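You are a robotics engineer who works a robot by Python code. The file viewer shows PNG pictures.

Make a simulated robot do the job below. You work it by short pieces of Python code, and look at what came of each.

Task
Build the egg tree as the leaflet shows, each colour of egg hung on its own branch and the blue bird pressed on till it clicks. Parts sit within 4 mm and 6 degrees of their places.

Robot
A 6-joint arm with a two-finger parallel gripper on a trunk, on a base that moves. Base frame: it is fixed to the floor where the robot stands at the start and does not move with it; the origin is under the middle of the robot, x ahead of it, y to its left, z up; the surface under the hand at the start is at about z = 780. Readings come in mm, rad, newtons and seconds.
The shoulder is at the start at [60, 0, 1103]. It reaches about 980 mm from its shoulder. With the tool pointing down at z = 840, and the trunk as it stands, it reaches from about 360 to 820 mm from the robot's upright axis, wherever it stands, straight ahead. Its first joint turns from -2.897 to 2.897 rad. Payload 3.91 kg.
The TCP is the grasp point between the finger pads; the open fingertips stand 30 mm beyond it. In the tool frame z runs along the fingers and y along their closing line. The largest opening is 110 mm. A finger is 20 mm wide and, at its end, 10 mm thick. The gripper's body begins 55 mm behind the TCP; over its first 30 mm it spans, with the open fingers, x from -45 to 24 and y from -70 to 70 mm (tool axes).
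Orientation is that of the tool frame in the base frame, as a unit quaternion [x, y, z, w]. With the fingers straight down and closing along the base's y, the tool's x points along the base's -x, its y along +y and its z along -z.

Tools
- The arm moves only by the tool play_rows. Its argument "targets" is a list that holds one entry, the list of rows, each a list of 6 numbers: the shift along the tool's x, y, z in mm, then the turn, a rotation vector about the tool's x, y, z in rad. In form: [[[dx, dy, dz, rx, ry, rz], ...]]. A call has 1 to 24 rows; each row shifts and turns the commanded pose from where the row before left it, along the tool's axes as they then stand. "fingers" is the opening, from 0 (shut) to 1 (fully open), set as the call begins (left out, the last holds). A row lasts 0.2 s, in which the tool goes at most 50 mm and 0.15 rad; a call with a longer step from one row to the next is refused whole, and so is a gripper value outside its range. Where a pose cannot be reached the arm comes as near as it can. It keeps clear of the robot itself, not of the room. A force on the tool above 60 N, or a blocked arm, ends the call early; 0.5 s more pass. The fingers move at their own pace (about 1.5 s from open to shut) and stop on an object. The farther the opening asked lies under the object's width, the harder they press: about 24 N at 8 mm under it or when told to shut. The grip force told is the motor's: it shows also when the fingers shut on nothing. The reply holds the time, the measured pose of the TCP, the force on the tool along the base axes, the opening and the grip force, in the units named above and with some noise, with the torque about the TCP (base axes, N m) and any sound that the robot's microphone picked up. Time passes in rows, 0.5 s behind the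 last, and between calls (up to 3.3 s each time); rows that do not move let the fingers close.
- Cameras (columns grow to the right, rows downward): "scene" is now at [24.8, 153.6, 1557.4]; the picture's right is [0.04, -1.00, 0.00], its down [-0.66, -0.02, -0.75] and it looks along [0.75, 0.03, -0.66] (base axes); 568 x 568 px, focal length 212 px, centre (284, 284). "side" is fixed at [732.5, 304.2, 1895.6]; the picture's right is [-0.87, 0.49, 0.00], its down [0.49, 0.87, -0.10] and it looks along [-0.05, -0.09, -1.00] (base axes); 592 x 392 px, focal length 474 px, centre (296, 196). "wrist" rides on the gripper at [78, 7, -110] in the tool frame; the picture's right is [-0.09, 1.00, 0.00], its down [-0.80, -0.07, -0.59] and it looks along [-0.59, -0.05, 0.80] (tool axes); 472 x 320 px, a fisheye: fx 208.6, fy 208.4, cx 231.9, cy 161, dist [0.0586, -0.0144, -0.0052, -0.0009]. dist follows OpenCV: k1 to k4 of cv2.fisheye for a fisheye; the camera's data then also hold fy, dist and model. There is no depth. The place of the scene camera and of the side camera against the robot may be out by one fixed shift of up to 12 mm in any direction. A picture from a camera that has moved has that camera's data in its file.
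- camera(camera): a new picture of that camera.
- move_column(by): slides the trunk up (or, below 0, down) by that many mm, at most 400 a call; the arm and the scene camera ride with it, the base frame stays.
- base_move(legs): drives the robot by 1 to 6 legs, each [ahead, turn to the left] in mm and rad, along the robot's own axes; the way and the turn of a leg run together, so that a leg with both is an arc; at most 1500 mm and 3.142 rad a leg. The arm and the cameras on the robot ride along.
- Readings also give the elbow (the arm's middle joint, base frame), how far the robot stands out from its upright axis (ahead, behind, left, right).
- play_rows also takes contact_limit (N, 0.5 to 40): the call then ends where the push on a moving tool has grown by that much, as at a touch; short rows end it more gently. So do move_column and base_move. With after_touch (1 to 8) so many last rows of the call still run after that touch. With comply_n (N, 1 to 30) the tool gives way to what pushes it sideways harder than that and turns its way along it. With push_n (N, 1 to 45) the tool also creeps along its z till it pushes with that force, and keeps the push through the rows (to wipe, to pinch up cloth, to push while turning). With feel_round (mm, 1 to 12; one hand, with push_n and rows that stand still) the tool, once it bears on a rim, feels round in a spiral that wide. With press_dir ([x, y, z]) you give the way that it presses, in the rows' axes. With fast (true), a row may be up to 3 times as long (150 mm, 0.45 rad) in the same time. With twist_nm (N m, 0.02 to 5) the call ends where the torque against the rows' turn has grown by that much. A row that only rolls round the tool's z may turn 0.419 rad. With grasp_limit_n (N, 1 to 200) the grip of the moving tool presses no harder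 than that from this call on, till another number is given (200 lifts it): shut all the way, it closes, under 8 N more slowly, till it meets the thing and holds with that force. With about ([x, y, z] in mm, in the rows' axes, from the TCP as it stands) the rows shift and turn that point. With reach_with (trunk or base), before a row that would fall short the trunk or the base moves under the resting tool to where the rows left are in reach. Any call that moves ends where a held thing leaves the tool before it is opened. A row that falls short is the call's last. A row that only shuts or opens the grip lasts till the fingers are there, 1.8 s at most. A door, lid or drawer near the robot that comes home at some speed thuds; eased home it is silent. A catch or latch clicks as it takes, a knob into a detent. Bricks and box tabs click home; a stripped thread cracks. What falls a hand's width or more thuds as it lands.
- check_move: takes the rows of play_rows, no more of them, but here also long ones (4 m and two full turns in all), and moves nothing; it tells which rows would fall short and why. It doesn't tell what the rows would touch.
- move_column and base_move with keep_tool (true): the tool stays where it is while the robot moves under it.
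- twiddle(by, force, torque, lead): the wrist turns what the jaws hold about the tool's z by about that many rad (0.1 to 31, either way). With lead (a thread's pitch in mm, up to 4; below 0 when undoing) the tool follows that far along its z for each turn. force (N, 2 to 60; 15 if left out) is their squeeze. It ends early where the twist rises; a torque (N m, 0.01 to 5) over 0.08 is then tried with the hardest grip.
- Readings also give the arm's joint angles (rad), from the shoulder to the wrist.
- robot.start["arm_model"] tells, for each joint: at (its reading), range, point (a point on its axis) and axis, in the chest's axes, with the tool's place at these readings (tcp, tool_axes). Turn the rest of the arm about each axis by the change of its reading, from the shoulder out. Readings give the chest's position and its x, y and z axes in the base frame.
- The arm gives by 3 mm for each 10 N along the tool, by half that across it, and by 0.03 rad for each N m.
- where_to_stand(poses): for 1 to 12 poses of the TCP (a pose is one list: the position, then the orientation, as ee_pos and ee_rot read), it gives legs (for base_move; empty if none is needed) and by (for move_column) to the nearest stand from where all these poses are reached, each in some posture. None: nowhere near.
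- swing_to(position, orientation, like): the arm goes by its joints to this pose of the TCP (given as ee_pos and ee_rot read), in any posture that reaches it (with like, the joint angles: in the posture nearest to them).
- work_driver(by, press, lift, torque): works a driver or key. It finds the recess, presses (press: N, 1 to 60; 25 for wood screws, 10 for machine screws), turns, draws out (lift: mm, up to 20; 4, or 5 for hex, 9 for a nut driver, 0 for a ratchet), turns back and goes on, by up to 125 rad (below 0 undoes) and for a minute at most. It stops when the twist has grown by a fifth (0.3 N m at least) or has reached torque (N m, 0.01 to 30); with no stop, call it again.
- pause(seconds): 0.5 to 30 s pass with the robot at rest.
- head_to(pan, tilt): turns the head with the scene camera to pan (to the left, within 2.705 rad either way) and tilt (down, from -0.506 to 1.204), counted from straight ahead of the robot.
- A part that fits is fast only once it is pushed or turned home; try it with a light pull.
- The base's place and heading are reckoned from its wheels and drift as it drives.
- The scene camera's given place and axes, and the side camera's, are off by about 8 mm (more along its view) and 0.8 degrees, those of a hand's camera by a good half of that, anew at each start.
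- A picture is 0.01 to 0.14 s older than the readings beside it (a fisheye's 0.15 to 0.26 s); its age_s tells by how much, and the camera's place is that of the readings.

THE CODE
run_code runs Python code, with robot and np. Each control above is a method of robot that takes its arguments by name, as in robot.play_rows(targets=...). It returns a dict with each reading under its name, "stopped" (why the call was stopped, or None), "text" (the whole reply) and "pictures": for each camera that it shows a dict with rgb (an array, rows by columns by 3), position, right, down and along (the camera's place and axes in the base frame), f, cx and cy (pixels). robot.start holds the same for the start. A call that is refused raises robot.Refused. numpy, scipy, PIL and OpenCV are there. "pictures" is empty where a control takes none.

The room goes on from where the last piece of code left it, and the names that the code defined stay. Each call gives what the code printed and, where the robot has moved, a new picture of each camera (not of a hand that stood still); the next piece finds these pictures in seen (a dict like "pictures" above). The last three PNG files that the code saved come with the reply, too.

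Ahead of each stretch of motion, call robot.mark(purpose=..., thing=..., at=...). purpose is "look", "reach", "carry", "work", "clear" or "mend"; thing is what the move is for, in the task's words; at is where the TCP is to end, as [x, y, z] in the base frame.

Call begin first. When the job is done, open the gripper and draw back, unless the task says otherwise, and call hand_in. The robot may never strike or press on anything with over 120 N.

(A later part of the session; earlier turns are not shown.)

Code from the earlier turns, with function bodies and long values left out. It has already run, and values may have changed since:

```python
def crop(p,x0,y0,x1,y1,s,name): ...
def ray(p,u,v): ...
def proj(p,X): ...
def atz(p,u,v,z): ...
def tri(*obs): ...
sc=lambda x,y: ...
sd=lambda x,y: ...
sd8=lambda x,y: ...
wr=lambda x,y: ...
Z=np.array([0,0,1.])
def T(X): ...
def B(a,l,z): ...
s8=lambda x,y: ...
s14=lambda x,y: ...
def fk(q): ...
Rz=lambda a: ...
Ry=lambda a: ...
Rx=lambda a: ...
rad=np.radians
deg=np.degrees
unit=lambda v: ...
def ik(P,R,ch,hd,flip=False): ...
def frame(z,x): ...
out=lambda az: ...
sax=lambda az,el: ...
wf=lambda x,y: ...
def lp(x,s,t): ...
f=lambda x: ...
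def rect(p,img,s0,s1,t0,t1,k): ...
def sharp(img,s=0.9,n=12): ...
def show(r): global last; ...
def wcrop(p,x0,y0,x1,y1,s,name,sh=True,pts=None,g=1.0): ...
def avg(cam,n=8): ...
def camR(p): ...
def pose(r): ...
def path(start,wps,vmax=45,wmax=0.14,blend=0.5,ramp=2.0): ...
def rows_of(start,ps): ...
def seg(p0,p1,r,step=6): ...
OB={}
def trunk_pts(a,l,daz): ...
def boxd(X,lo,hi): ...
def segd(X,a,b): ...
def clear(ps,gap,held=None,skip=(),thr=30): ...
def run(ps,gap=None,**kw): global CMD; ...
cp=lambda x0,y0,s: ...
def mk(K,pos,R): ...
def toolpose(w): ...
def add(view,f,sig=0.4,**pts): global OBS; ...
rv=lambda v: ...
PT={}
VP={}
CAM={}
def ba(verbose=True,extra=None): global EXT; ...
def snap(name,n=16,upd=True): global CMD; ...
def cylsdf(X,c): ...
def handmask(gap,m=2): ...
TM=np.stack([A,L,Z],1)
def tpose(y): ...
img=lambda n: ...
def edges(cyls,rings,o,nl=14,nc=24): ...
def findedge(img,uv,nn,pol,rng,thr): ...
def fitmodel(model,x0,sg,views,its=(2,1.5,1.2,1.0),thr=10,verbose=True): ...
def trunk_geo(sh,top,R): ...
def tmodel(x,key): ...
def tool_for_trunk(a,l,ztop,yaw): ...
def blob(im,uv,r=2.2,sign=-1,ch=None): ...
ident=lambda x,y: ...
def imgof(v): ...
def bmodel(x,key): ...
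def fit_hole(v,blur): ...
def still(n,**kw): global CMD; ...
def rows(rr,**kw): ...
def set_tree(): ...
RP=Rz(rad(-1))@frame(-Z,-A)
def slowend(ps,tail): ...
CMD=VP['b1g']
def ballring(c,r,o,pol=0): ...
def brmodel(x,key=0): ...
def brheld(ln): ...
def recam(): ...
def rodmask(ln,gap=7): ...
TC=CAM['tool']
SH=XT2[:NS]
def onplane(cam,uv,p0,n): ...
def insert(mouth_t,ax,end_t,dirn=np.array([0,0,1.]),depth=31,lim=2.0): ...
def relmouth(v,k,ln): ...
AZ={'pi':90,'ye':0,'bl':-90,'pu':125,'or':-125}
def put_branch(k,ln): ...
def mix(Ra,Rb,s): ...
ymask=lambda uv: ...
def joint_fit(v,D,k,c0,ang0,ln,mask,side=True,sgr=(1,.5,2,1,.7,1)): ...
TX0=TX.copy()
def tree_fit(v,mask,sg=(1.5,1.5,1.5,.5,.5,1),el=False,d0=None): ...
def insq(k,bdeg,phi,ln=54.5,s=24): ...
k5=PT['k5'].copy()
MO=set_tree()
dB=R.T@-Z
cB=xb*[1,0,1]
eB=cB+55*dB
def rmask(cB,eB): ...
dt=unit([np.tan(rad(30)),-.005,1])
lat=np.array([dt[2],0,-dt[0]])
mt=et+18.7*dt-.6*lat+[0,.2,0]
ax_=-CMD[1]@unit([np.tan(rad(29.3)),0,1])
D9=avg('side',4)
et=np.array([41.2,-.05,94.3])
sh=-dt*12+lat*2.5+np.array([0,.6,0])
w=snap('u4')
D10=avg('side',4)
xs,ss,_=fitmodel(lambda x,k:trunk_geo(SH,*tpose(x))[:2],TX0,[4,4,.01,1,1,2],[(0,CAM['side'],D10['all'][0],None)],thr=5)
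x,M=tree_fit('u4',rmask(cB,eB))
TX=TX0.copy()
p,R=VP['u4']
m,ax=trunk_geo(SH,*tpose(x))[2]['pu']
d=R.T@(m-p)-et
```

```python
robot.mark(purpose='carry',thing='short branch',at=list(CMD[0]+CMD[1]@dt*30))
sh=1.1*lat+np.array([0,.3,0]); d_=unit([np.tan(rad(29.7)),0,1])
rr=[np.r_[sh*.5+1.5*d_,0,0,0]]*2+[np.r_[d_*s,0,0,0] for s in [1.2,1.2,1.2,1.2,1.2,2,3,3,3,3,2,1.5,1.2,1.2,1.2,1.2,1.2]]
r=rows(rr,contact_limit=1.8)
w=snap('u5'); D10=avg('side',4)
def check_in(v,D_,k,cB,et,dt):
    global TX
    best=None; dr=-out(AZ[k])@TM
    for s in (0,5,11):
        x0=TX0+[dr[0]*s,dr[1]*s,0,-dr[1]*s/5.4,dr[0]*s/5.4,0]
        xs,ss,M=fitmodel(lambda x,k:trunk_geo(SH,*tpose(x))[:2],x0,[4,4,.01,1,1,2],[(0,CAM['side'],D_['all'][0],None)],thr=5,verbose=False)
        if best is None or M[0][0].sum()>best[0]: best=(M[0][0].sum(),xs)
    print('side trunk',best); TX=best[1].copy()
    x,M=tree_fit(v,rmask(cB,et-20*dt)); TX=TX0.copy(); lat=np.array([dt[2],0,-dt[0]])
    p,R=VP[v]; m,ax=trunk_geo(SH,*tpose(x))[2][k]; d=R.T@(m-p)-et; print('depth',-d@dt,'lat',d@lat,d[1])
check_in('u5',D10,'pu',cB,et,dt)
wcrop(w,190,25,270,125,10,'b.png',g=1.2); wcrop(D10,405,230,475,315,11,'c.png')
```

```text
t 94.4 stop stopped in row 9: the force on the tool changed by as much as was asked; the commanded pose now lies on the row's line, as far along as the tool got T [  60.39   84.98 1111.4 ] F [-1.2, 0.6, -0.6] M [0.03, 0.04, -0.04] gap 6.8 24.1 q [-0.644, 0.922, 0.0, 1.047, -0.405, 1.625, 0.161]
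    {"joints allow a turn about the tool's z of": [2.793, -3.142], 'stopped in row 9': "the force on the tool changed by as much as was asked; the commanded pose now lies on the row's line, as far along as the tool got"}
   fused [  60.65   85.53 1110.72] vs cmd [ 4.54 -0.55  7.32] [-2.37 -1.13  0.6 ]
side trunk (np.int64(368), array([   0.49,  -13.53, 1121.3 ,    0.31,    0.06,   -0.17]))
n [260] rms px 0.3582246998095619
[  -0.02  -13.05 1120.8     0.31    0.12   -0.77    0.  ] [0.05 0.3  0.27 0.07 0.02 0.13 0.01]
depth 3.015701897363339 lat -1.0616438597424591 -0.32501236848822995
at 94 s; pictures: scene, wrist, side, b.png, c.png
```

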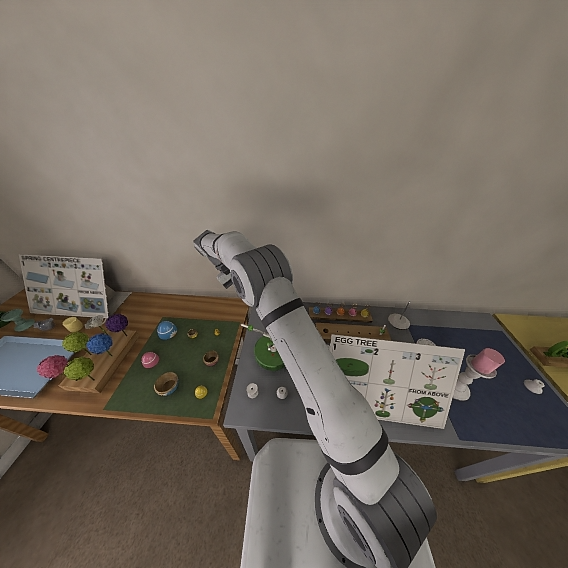

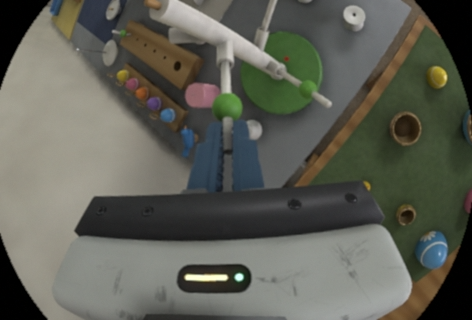

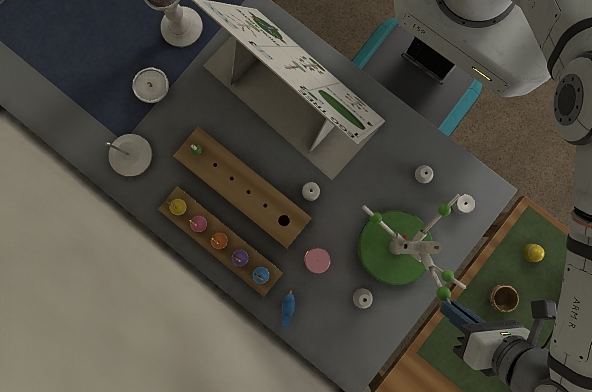

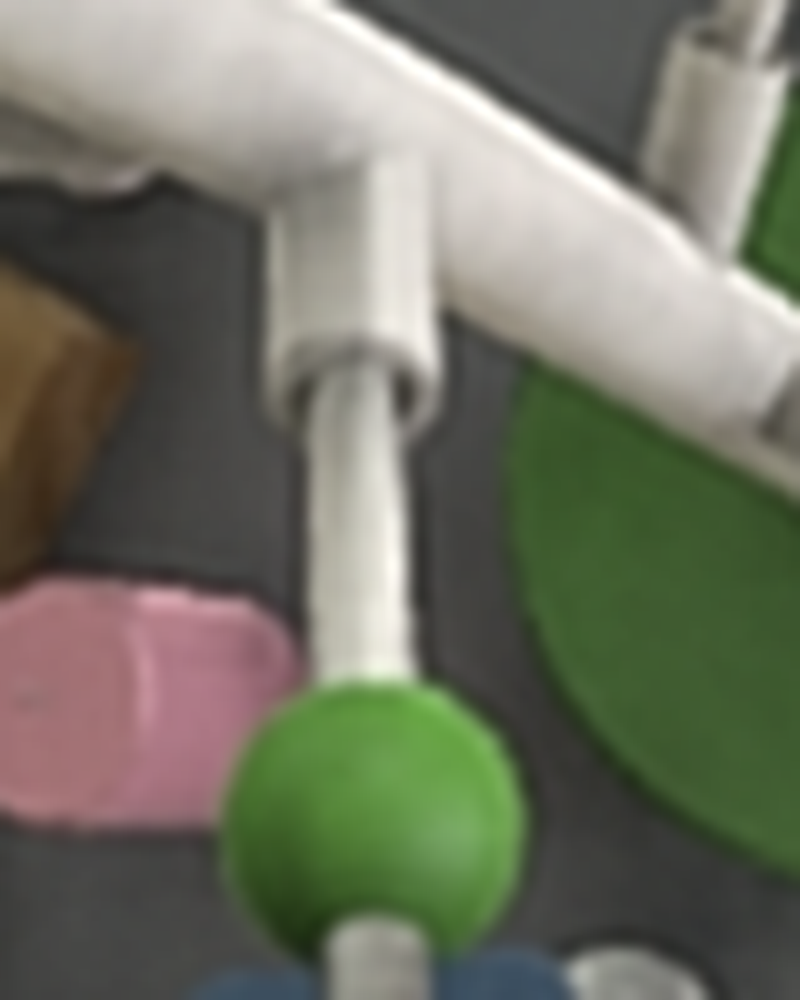

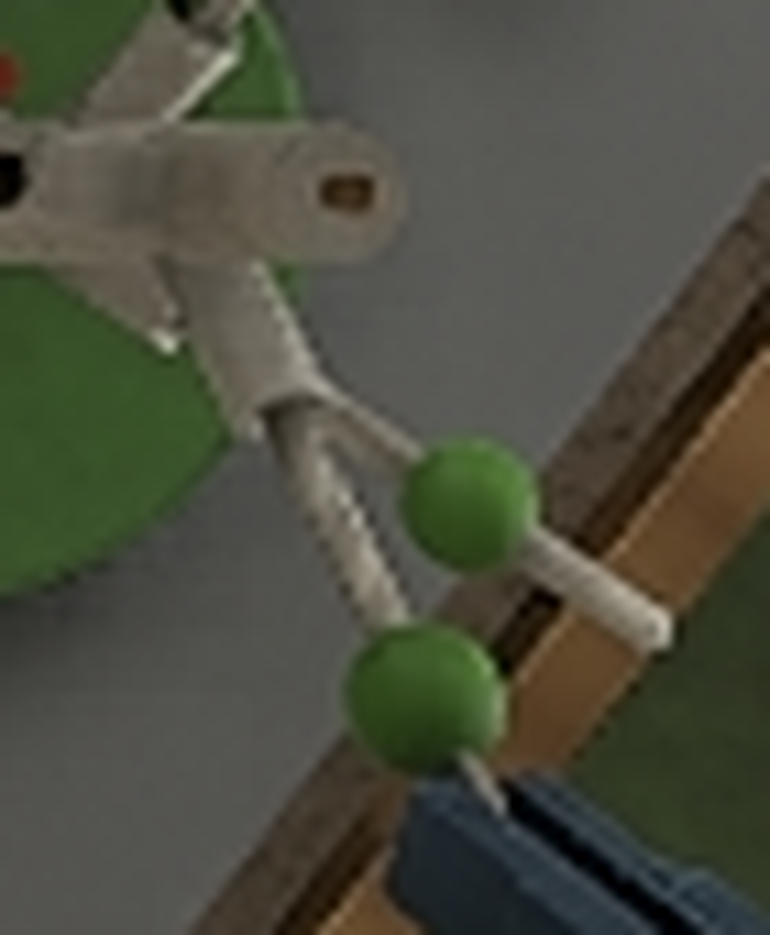

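```python
rr=[np.r_[d_*s-(.25*lat if i<2 else 0),0,0,0] for i,s in enumerate([2,3,3,3,3,2.5,2,1.5,1.2,1.2,1.1])]
r=rows(rr,contact_limit=3.2)
w=snap('u6'); D10=avg('side',4); check_in('u6',D10,'pu',cB,et,dt)
wcrop(w,190,35,270,135,10,'b.png',g=1.2); wcrop(D10,405,230,475,315,11,'c.png')
```

```text
t 97.2 stop stopped in row 11: the force on the tool changed by as much as was asked; the commanded pose now lies on the row's line, as far along as the tool got T [  50.59   72.35 1100.2 ] F [-0.5, -0.3, 1.0] M [-0.05, 0.04, 0.03] gap 6.8 24.0 q [-0.637, 0.887, 0.0, 1.152, -0.408, 1.562, 0.182]
    {"joints allow a turn about the tool's z of": [2.793, -3.142], 'stopped in row 11': "the force on the tool changed by as much as was asked; the commanded pose now lies on the row's line, as far along as the tool got"}
   fused [  50.76   71.82 1099.76] vs cmd [ 9.95  0.44 17.52] [ 2.82  2.9  -2.36]
side trunk (np.int64(365), array([   0.13,  -13.59, 1121.3 ,    0.37,   -0.05,    0.35]))
n [272] rms px 0.38776151510943485
[  -0.03  -13.31 1121.48    0.35    0.09   -0.04    0.  ] [0.04 0.24 0.2  0.06 0.02 0.13 0.01]
depth 23.43895434904388 lat -0.39949511324587555 -0.5626462505467661
at 97 s; pictures: scene, wrist, side, b.png, c.png
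```

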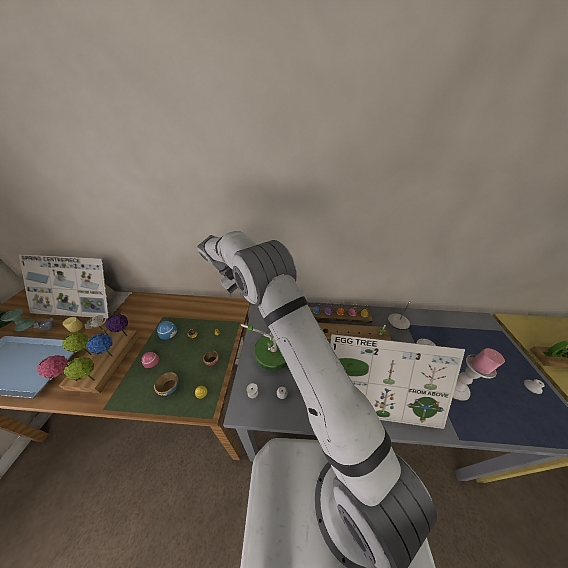

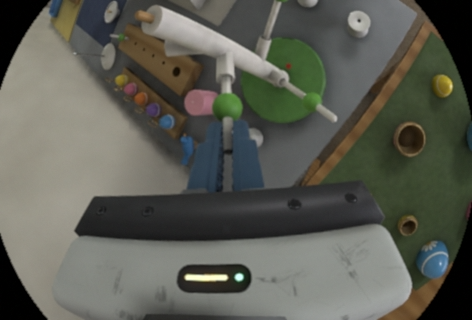

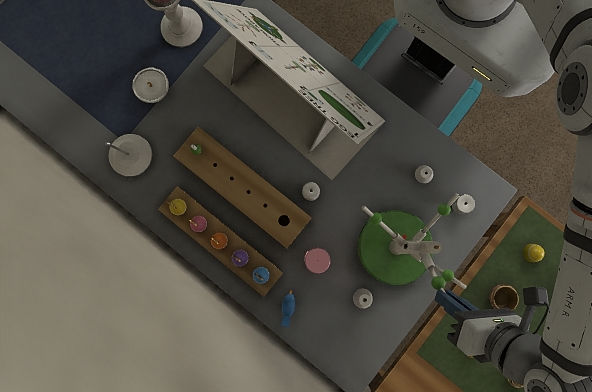

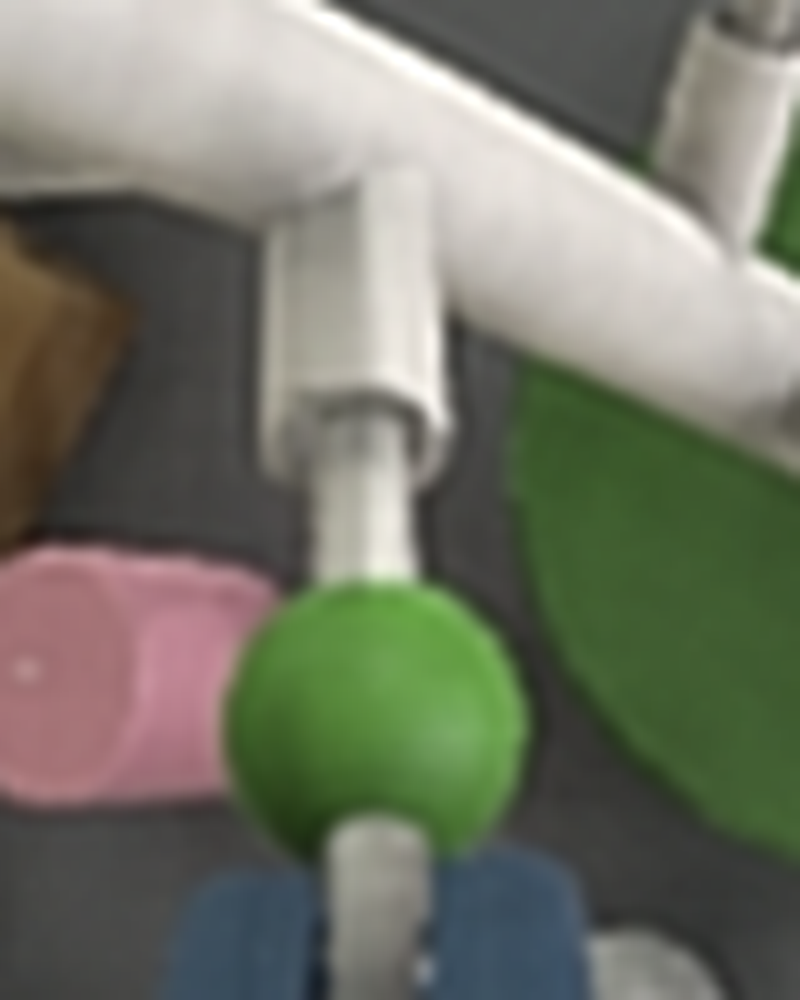

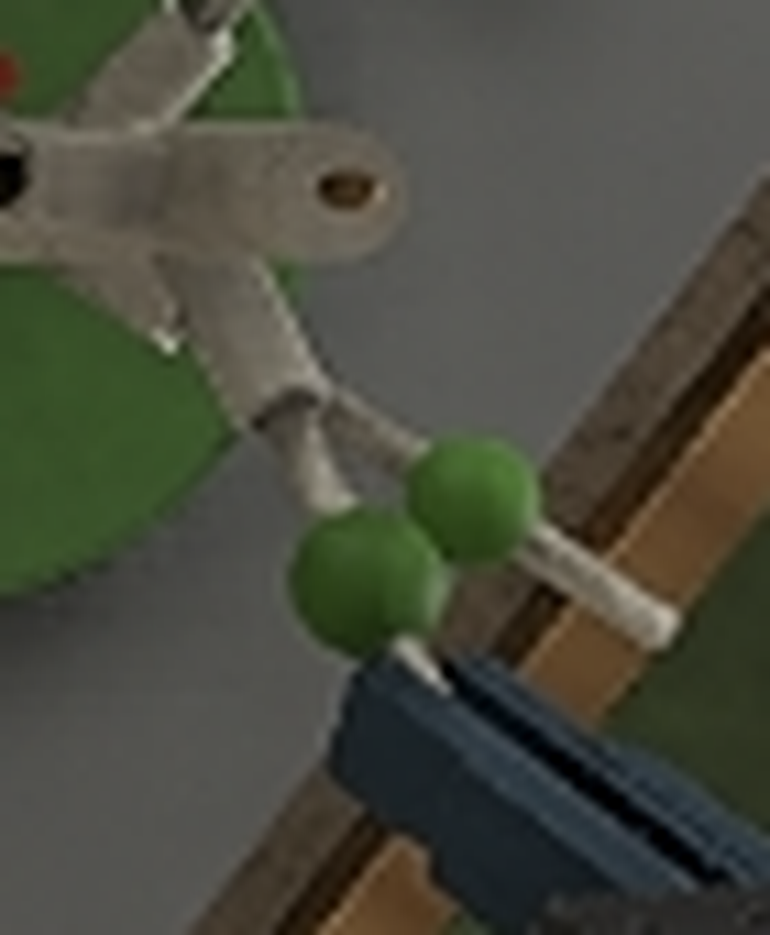

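```python
p0,R0=CMD
robot.mark(purpose='clear',thing='short branch',at=list(p0-R0[:,2]*45))
r=still(1,fingers=28/110); w=snap('u7'); p0,R0=CMD
def put_branch(k,ln):
    m,_=MO[k]; ax=sax(AZ[k],29); OB['B'+k]=np.vstack([seg(m,m+ax*(ln+35),4,4),[[*(m+ax*ln),11.5]]])
put_branch('pu',31)
g5=k5+Z*46
psA=path(CMD,[(p0-R0[:,2]*50,R0),(B(130,-60,1160),mix(R0,RP,.25)),(B(115,-400,1060),mix(R0,RP,.9)),(g5+Z*70,RP),(g5,RP)],vmax=48,wmax=.148,ramp=2); clear(psA,28,thr=60)
print([ (R0.T@(q[0]-p0)).round(1) for q in psA[:4]])
wcrop(w,170,45,290,165,8,'b.png',g=1.2)
```

```text
t 98.0 stop None T [  50.85   72.46 1099.8 ] F [-0.6, -0.3, -0.3] M [0.02, -0.03, 0.03] gap 27.9 0.1 q [-0.637, 0.887, 0.0, 1.152, -0.408, 1.562, 0.182]
    {'mean force': [-0.12, 0.28, 0.1], "joints allow a turn about the tool's z of": [2.793, -3.142]}
   fused [  51.02   71.89 1099.45] vs cmd [-0.35  0.04  0.19] [-0.    0.15 -0.05]
rows 19 near: {('trunk', 'finger'): (54, 0), ('Bpu', 'finger'): (9, 0), ('b5', 'finger'): (10, 18), ('rack', 'finger'): (44, 18)}
  joint margin [2.22 1.   1.02 2.46 0.36 2.57] max step [0.09 0.08 0.09 0.05 0.1  0.07] min q5 0.73
[array([  0.,   0., -12.]), array([  0.8,  -9.7, -32.1]), array([  3.3, -40.2, -33.2]), array([  6.8, -83.3, -15.5])]
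at 98 s; pictures: scene, wrist, side, b.png
```

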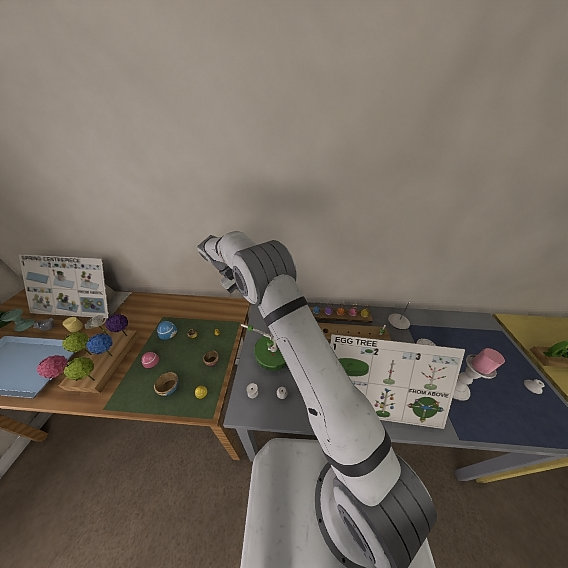

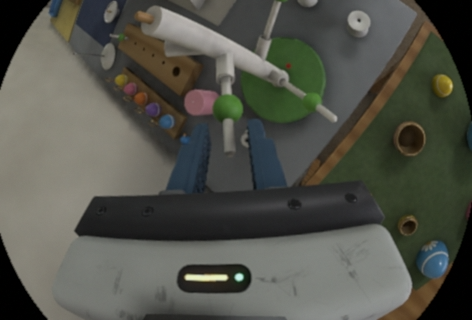

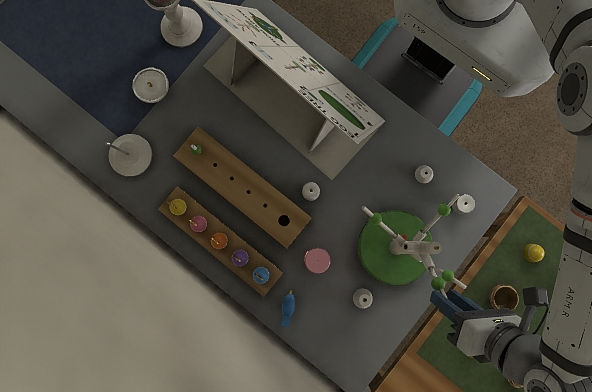

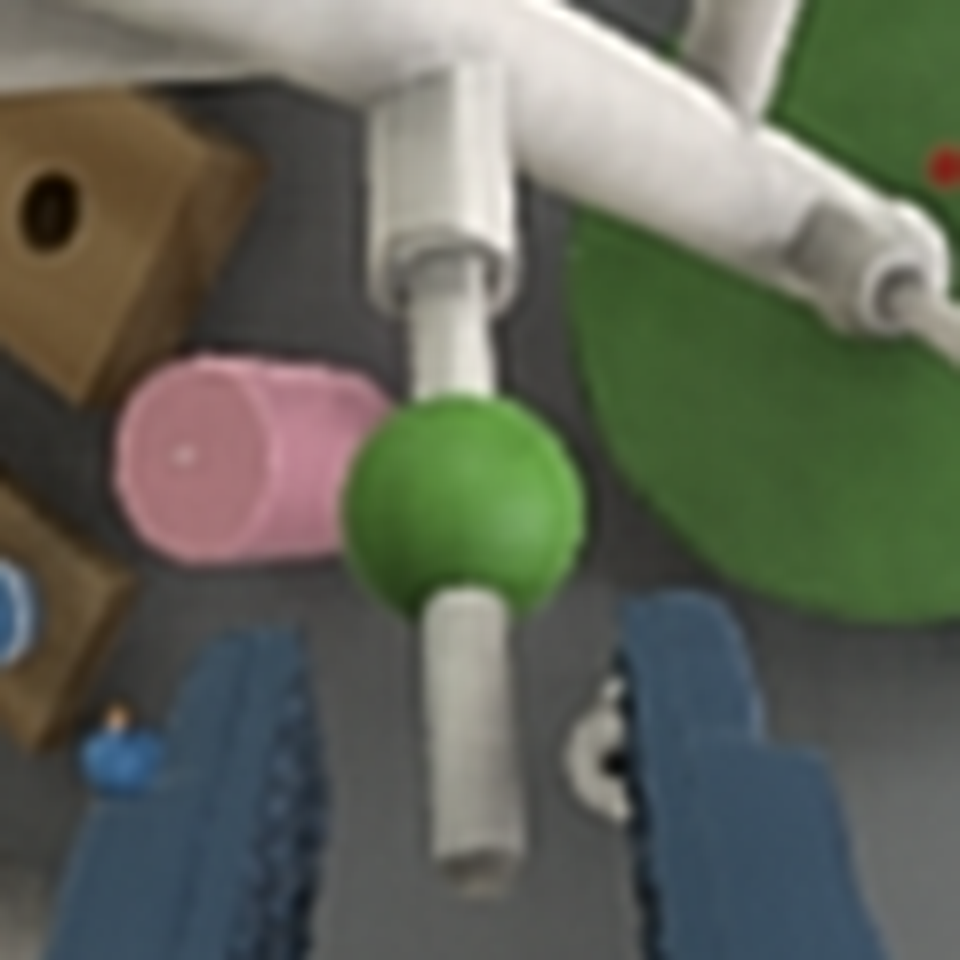

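```python
psA=path(CMD,[(p0-R0[:,2]*66,R0),(B(125,-60,1170),mix(R0,RP,.25)),(B(115,-400,1060),mix(R0,RP,.9)),(g5+Z*70,RP),(g5,RP)],vmax=48,wmax=.148,ramp=2); clear(psA,28,thr=60)
robot.mark(purpose='reach',thing='short branch',at=list(g5))
r=run((psA+[psA[-1]]*2)[:24]); w=snap('b5g'); D11=avg('side',4)
p,R=VP['b5g']; c0=R.T@(k5-p); print(c0)
xb,sb,M=fitmodel(lambda x,k:([],[ballring(x[:3],x[3],TC['position'])]),list(c0)+[11.5],[2,2,2,.1],[(0,TC,imgof('b5g'),handmask(28))],its=(4,2,1),thr=5); print(xb,sb)
wcrop(w,0,0,472,240,3,'a.png',g=1.2,pts=[proj(CAM['b5g'],X) for X in PT.values()]); wcrop(w,170,60,290,180,8,'b.png',g=1.2,pts=M[0][1])
```

```text
rows 20 near: {('trunk', 'finger'): (53, 0), ('Bpu', 'finger'): (9, 0), ('b5', 'finger'): (10, 19), ('rack', 'finger'): (44, 19)}
  joint margin [2.21 1.   0.96 2.46 0.31 2.57] max step [0.09 0.08 0.1  0.05 0.1  0.07] min q5 0.73
t 102.5 stop None T [ 103.07 -500.66  881.5 ] F [0.4, -0.4, -0.4] M [-0.02, -0.02, -0.02] gap 27.9 0.1 q [0.459, 1.063, 0.0, 1.354, 0.007, 0.723, -0.435]
    {'mean force': [0.31, -0.42, -0.25], "joints allow a turn about the tool's z of": [3.316, -2.443]}
   err vs cmd (tool) [3.64 2.41 3.  ] [-3.93 -0.74 -2.04]
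   fused [ 104.19 -500.63  881.46] vs cmd [2.52 2.45 3.04] [-3.91 -2.17 -2.01]
[-2.43 -2.62 42.95]
n [17] rms px 0.2419851755514948
[-2.34 -4.02 42.57 11.51] [0.62 0.14 1.25 0.09]
at 103 s; pictures: scene, wrist, side, a.png, b.png
```

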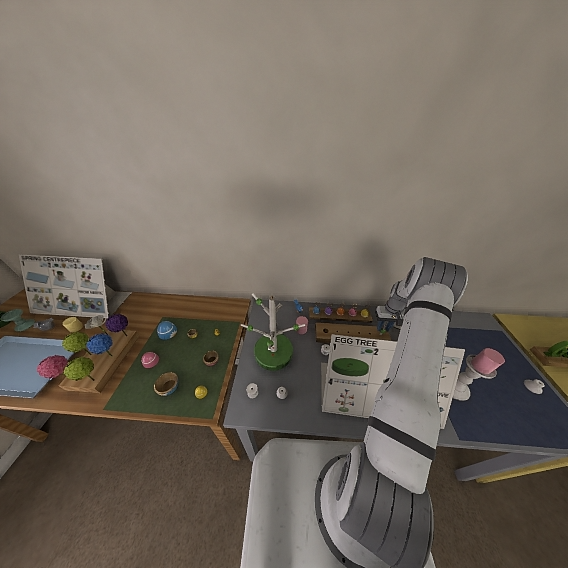

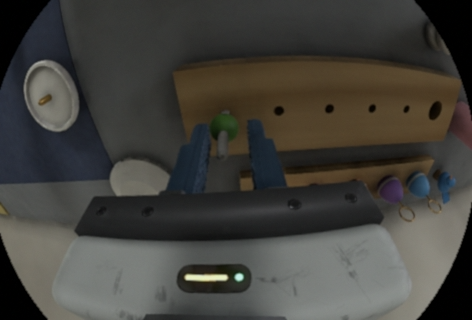

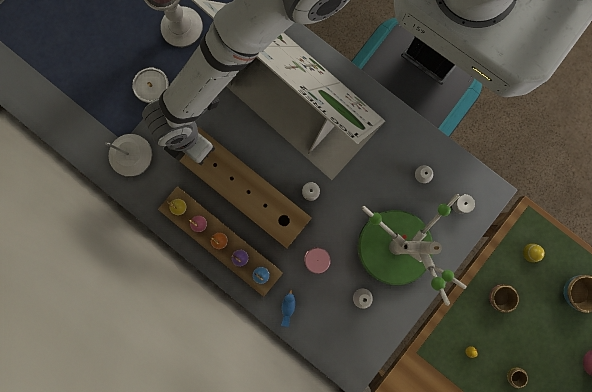

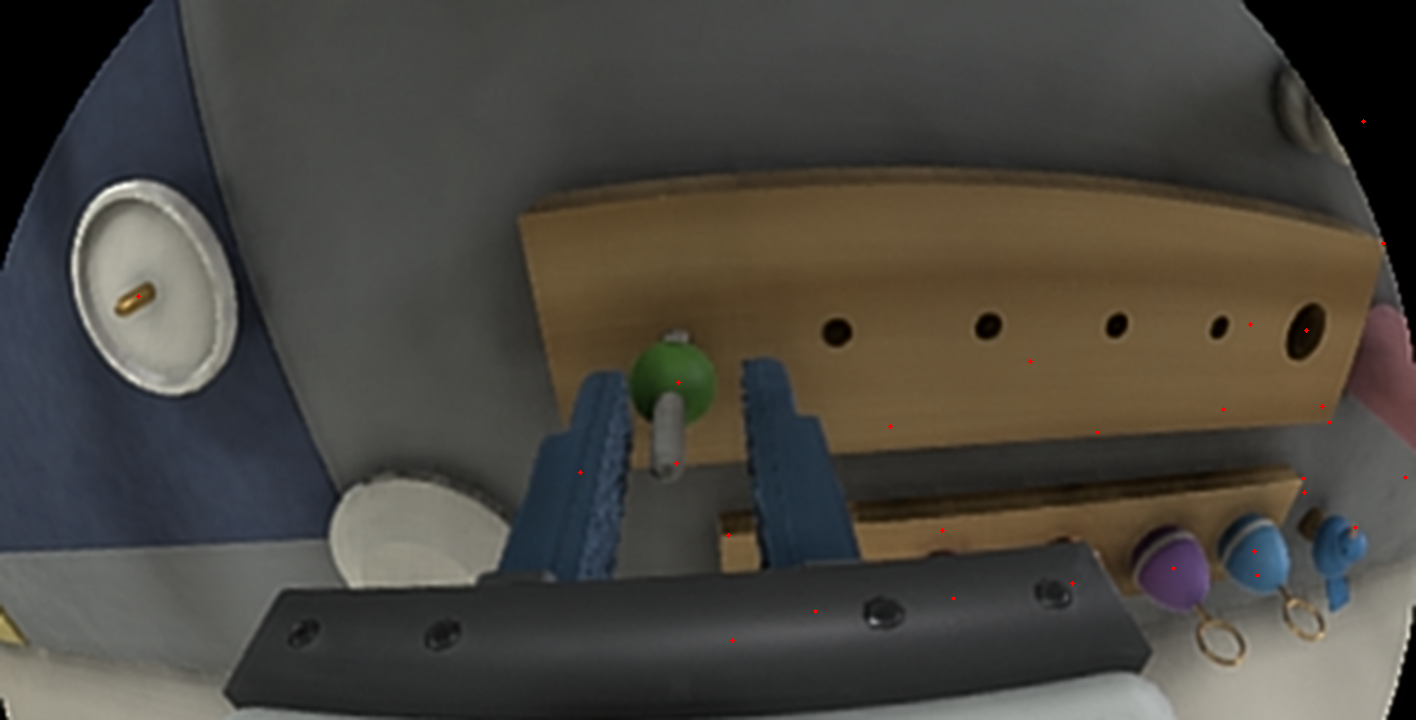

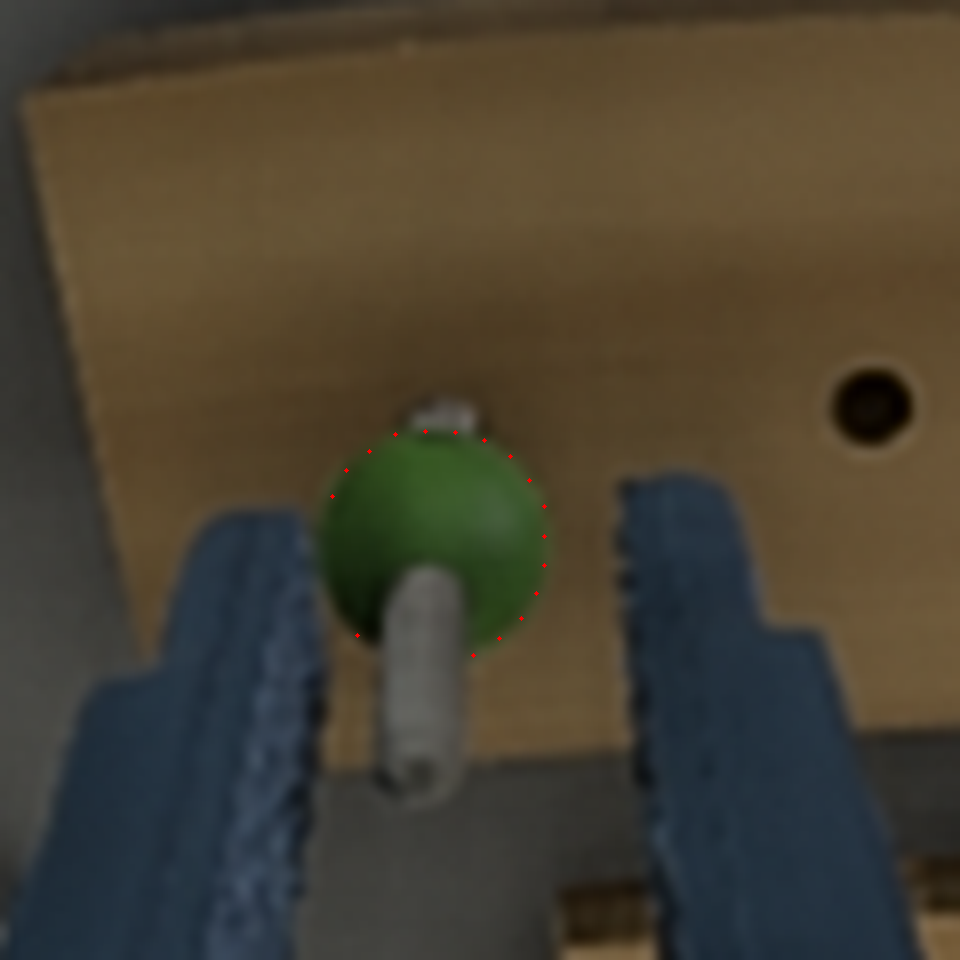

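```python
p,R=CMD
r=run([(p+R@[-2.2,-4.2,-2.5],RP)],20)
r=run([CMD],0); w=snap('b5c'); p,R=CMD
xb,sb,M=fitmodel(lambda x,k:([],[ballring(x[:3],11.5,TC['position'])]),[0,0,45],[2,1,1],[(0,TC,imgof('b5c'),handmask(7,1))],its=(2,1),thr=5); print(xb,R.T@-Z)
dB=R.T@-Z; dB[1]=0; cB=xb*[1,0,1]; eB=cB+55*dB; OB.pop('b5',None); heldB=np.vstack([seg(cB,eB-4*dB,4,4),[[*cB,12]]])
SH[6]=31.5; MO=set_tree()
m,ax=MO['or']; RI=frame(-ax,Z)@Rz(rad(-90))@Ry(-np.arctan2(dB[0],dB[2])); pre=m+ax*18-RI@eB
psB=path(CMD,[(p+Z*90,R),(B(125,-290,1120),mix(R,RI,.6)),(pre+ax*50,RI),(pre+ax*14,RI)],vmax=45,wmax=.148,ramp=2)+[(pre+ax*s,RI) for s in(6,0,0,0)]; clear(psB,7,heldB,thr=70)
```

```text
t 103.2 stop None T [ 105.48 -504.56  884.4 ] F [0.2, -0.2, 0.7] M [-0.02, 0.0, 0.02] gap 19.7 0.0 q [0.464, 1.066, 0.0, 1.339, 0.005, 0.738, -0.438]
    {"joints allow a turn about the tool's z of": [3.316, -2.443]}
   err vs cmd (tool) [ 0.84  0.31 -0.46] [-4.3   1.23 -2.04]
t 104.0 stop None T [ 106.88 -505.35  884.4 ] F [0.3, -0.5, 0.3] M [0.02, 0.05, 0.0] gap 6.7 23.9 q [0.464, 1.066, 0.0, 1.337, 0.005, 0.74, -0.438]
    {'mean force': [0.1, 0.45, 0.26], "joints allow a turn about the tool's z of": [3.316, -2.443]}
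   err vs cmd (tool) [-0.58 -0.46 -0.46] [-4.3   1.23 -2.04]
   fused [ 106.53 -505.54  884.77] vs cmd [-0.23 -0.66 -0.82] [-3.82 -0.34 -2.4 ]
n [9] rms px 0.22311484967806156
[ 0.33  0.35 44.97] [ 0. -0.  1.]
rows 18 near: {('table', 'held'): (17, 0), ('rack', 'finger'): (55, 0), ('rack', 'held'): (-2, 0), ('trunk', 'held'): (12, 17)}
  joint margin [2.4  1.01 1.12 2.12 0.21 2.15] max step [0.05 0.06 0.05 0.09 0.12 0.06] min q5 0.75
at 104 s; pictures: scene, wrist, side
```

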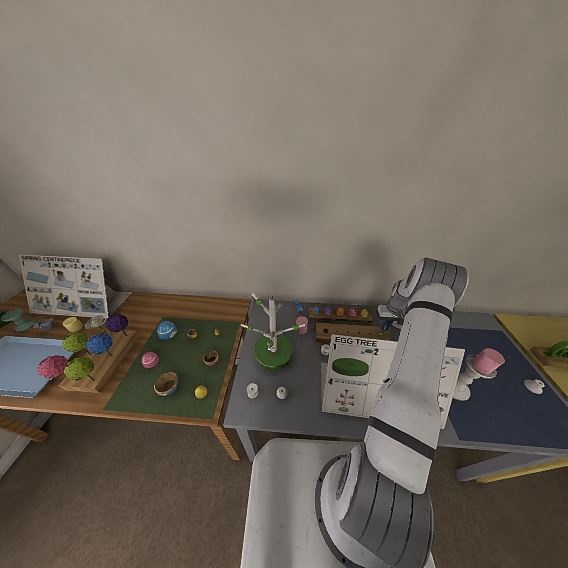

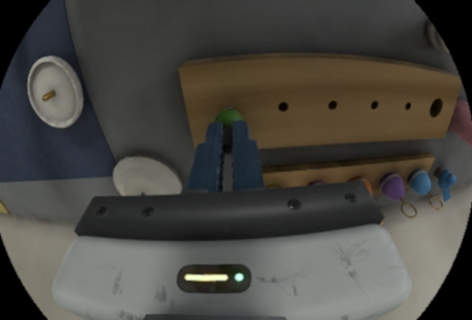

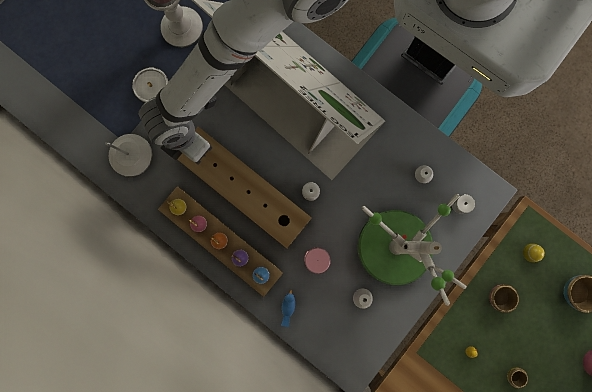

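```python
robot.mark(purpose='carry',thing='short branch',at=list(pre-ax*42))
r=run(psB); w=snap('o1'); S8=avg('scene',4); D8=avg('side',4)
mt,axw,et,dt=joint_fit('o1',D8,'or',cB,deg(np.arctan2(dB[0],dB[2])),55,rmask(cB,eB),sgr=(1,.4,1.5,1,.5,.2))
wcrop(w,40,30,360,190,4.5,'c.png',g=1.2)
```

```text
t 107.7 stop None T [  83.01 -125.57 1130.4 ] F [-1.6, -0.1, -0.2] M [0.02, -0.03, 0.02] gap 6.7 24.6 q [0.079, 0.864, 0.0, 1.286, 0.74, 1.733, -0.845]
    {'mean force': [-0.35, -0.25, -0.01], "joints allow a turn about the tool's z of": [3.84, -2.094]}
   err vs cmd (tool) [-1.7  -1.93 -2.06] [ 2.06 -1.49  5.29]
   fused [  83.42 -125.32 1130.32] vs cmd [-2.18 -2.02 -2.03] [ 1.7  -1.97  5.04]
n [282] rms px 0.3561708968908325
[  -0.09   -9.88 1122.77    0.11   -0.08    0.53    0.  ] [0.13 0.37 0.18 0.08 0.03 0.14 0.01]
wrist-only mouth [  1.86   4.65 121.  ]
n [423, 512] rms px 0.3453478738422672
tree [   0.44  -12.41 1118.36    0.34    0.13    0.49] tool [ 0.83 -5.73  0.46 -5.6   1.45 -0.05] rod [ 0.16  0.46 45.57 -0.64 -0.57 54.97] [0.17 0.12 0.41 0.18 0.17 0.18]
mouth [  1.91   4.67 121.19] axis [ 0.3  -0.05] end [ -0.45  -0.09 100.54] lateral [2.59 4.96 0.08] gap 20.570435149071905
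at 108 s; pictures: scene, wrist, side, a.png, b.png, c.png
```

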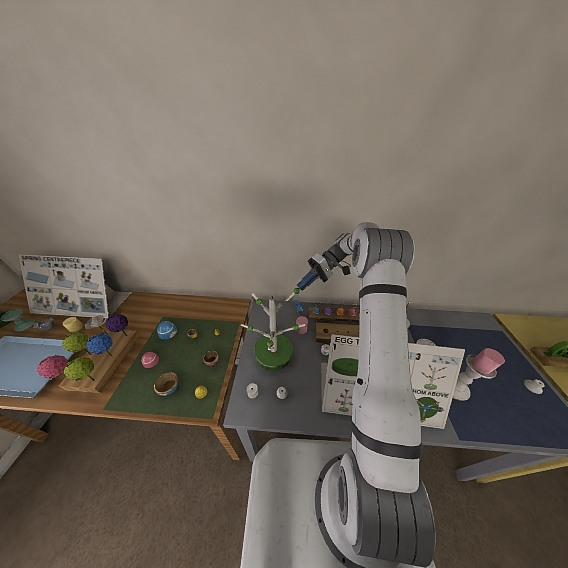

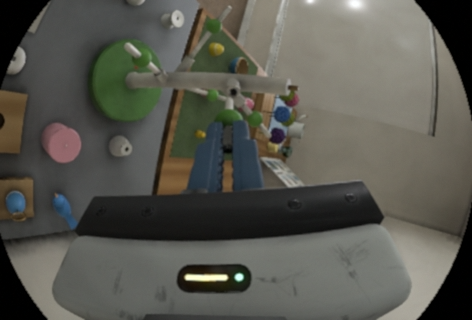

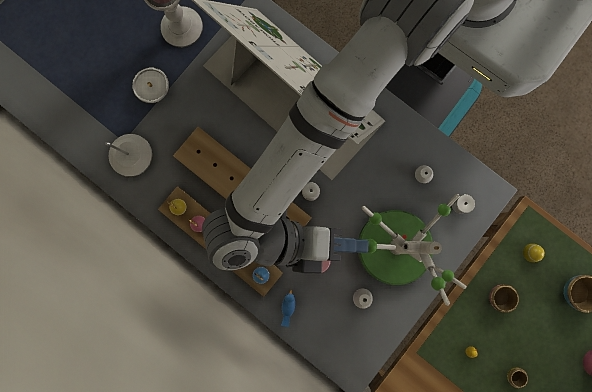

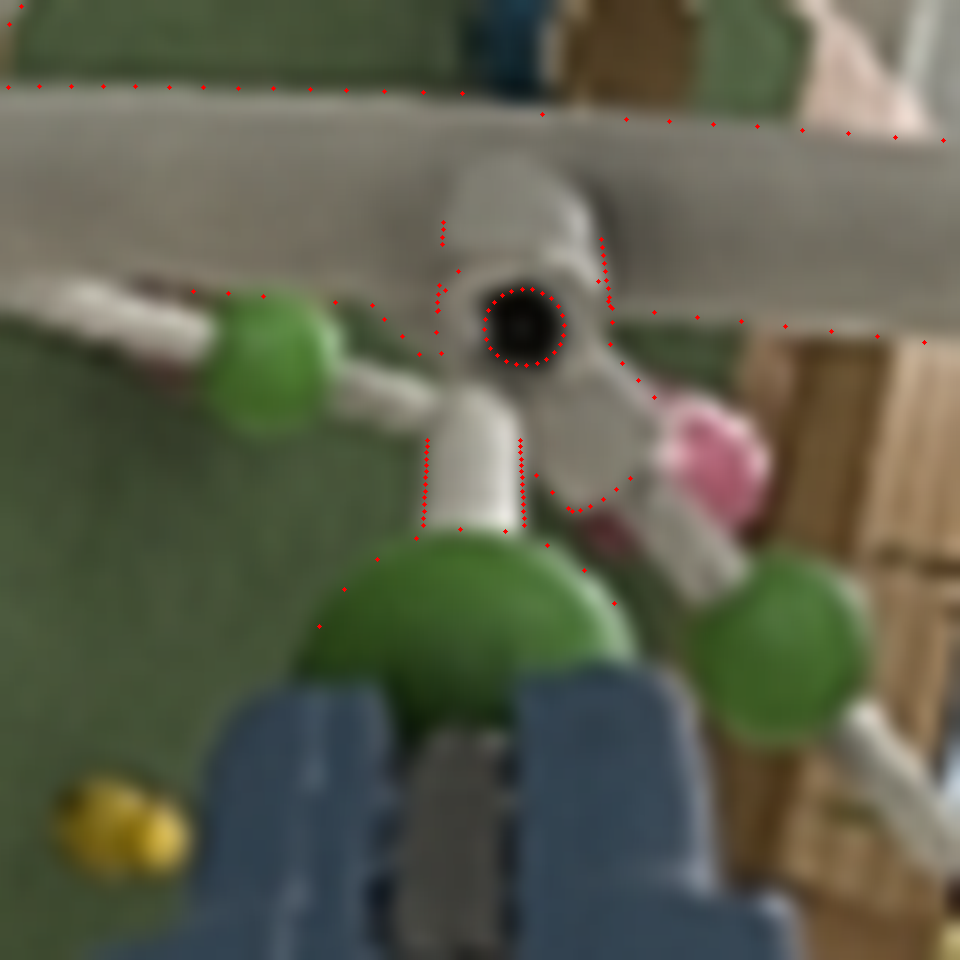

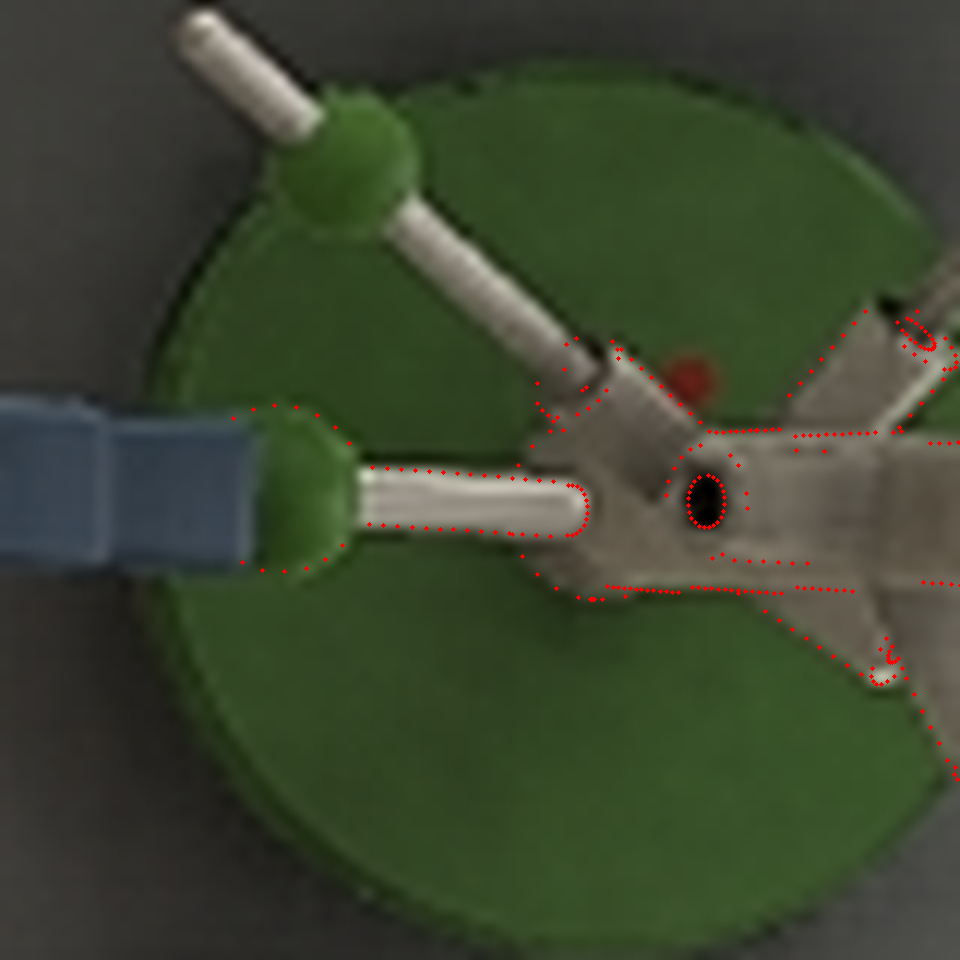

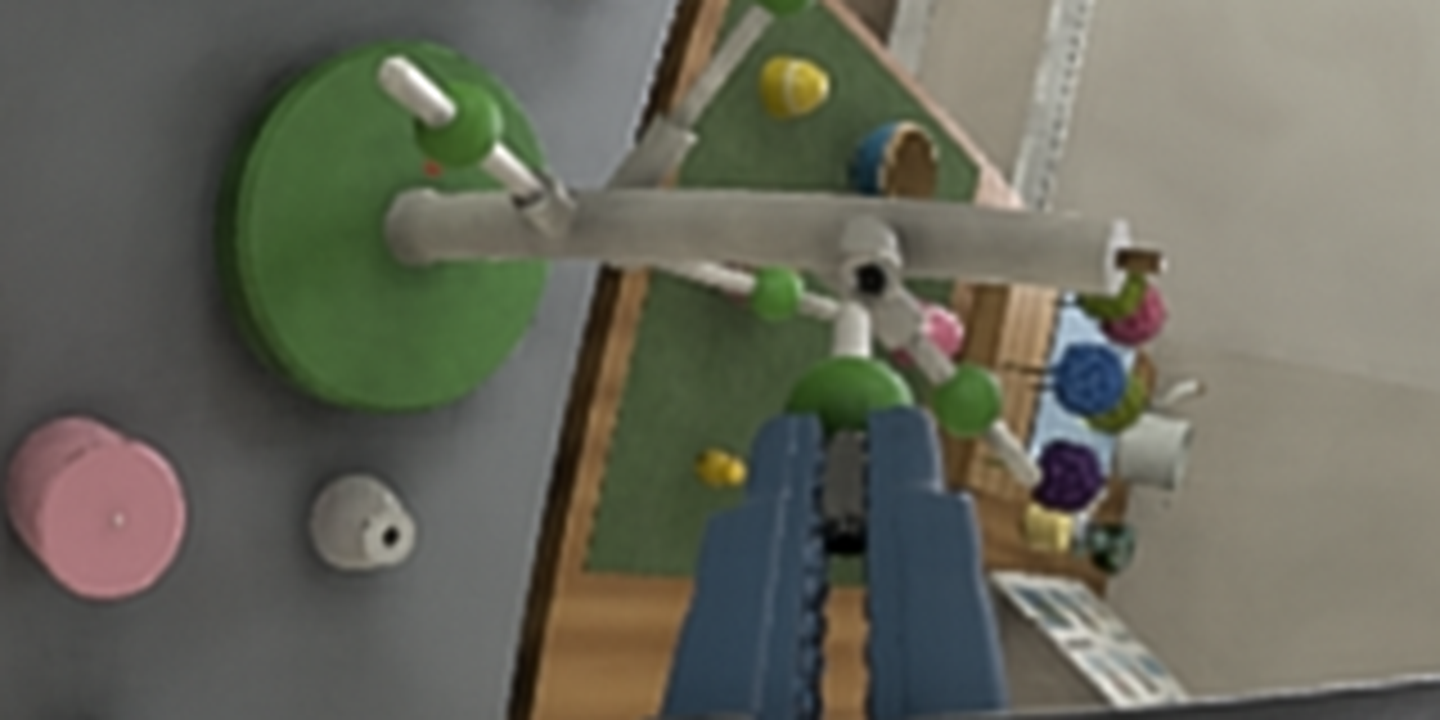

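```python
p,R=CMD; m=p+R@(mt+[0,.4,0]); R2=rv(np.cross(R@dt,-axw)*.8)@R; gap=(p+R@et-m)@axw
ps=[(m+axw*s-R2@et,R2) for s in(gap-5,gap-11,6,4,4,4)]
r=run(ps); w=snap('o2'); D8=avg('side',4)
mt,axw,et,dt=joint_fit('o2',D8,'or',[.16,.4,45.5],-.6,55,rmask(cB,eB),sgr=(.4,.3,.6,.4,.5,.2))
```

```text
t 109.0 stop None T [  71.94 -112.2  1125.2 ] F [-0.3, 0.0, 0.3] M [-0.01, 0.0, -0.01] gap 6.7 23.8 q [0.056, 0.852, 0.0, 1.332, 0.745, 1.709, -0.85]
    {'mean force': [-0.2, 0.88, 0.31], "joints allow a turn about the tool's z of": [3.84, -2.094]}
   err vs cmd (tool) [0.88 0.24 0.81] [1.33 1.18 2.67]
   fused [  72.34 -111.38 1125.  ] vs cmd [0.07 0.3  1.28] [ 1.18 -0.34  2.8 ]
n [248] rms px 0.35435831948150137
[  -1.72   -9.43 1122.46    0.22    0.02    1.26    0.  ] [0.15 0.48 0.2  0.09 0.03 0.23 0.01]
wrist-only mouth [  0.03  -0.32 104.52]
n [335, 500] rms px 0.3915163597072879
tree [  -1.47  -10.17 1109.35    0.23   -0.02   -0.51] tool [ -0.11 -11.58   6.72  -0.71  -1.33   0.04] rod [-0.44 -0.32 45.65  0.7   0.28 54.93] [0.19 0.13 0.38 0.2  0.19 0.19]
mouth [  1.44  -0.45 103.93] axis [-1.15 -0.28] end [  0.23  -0.05 100.58] lateral [ 1.17 -0.41 -0.01] gap 3.357634738670937
at 109 s; pictures: scene, wrist, side, a.png, b.png
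```

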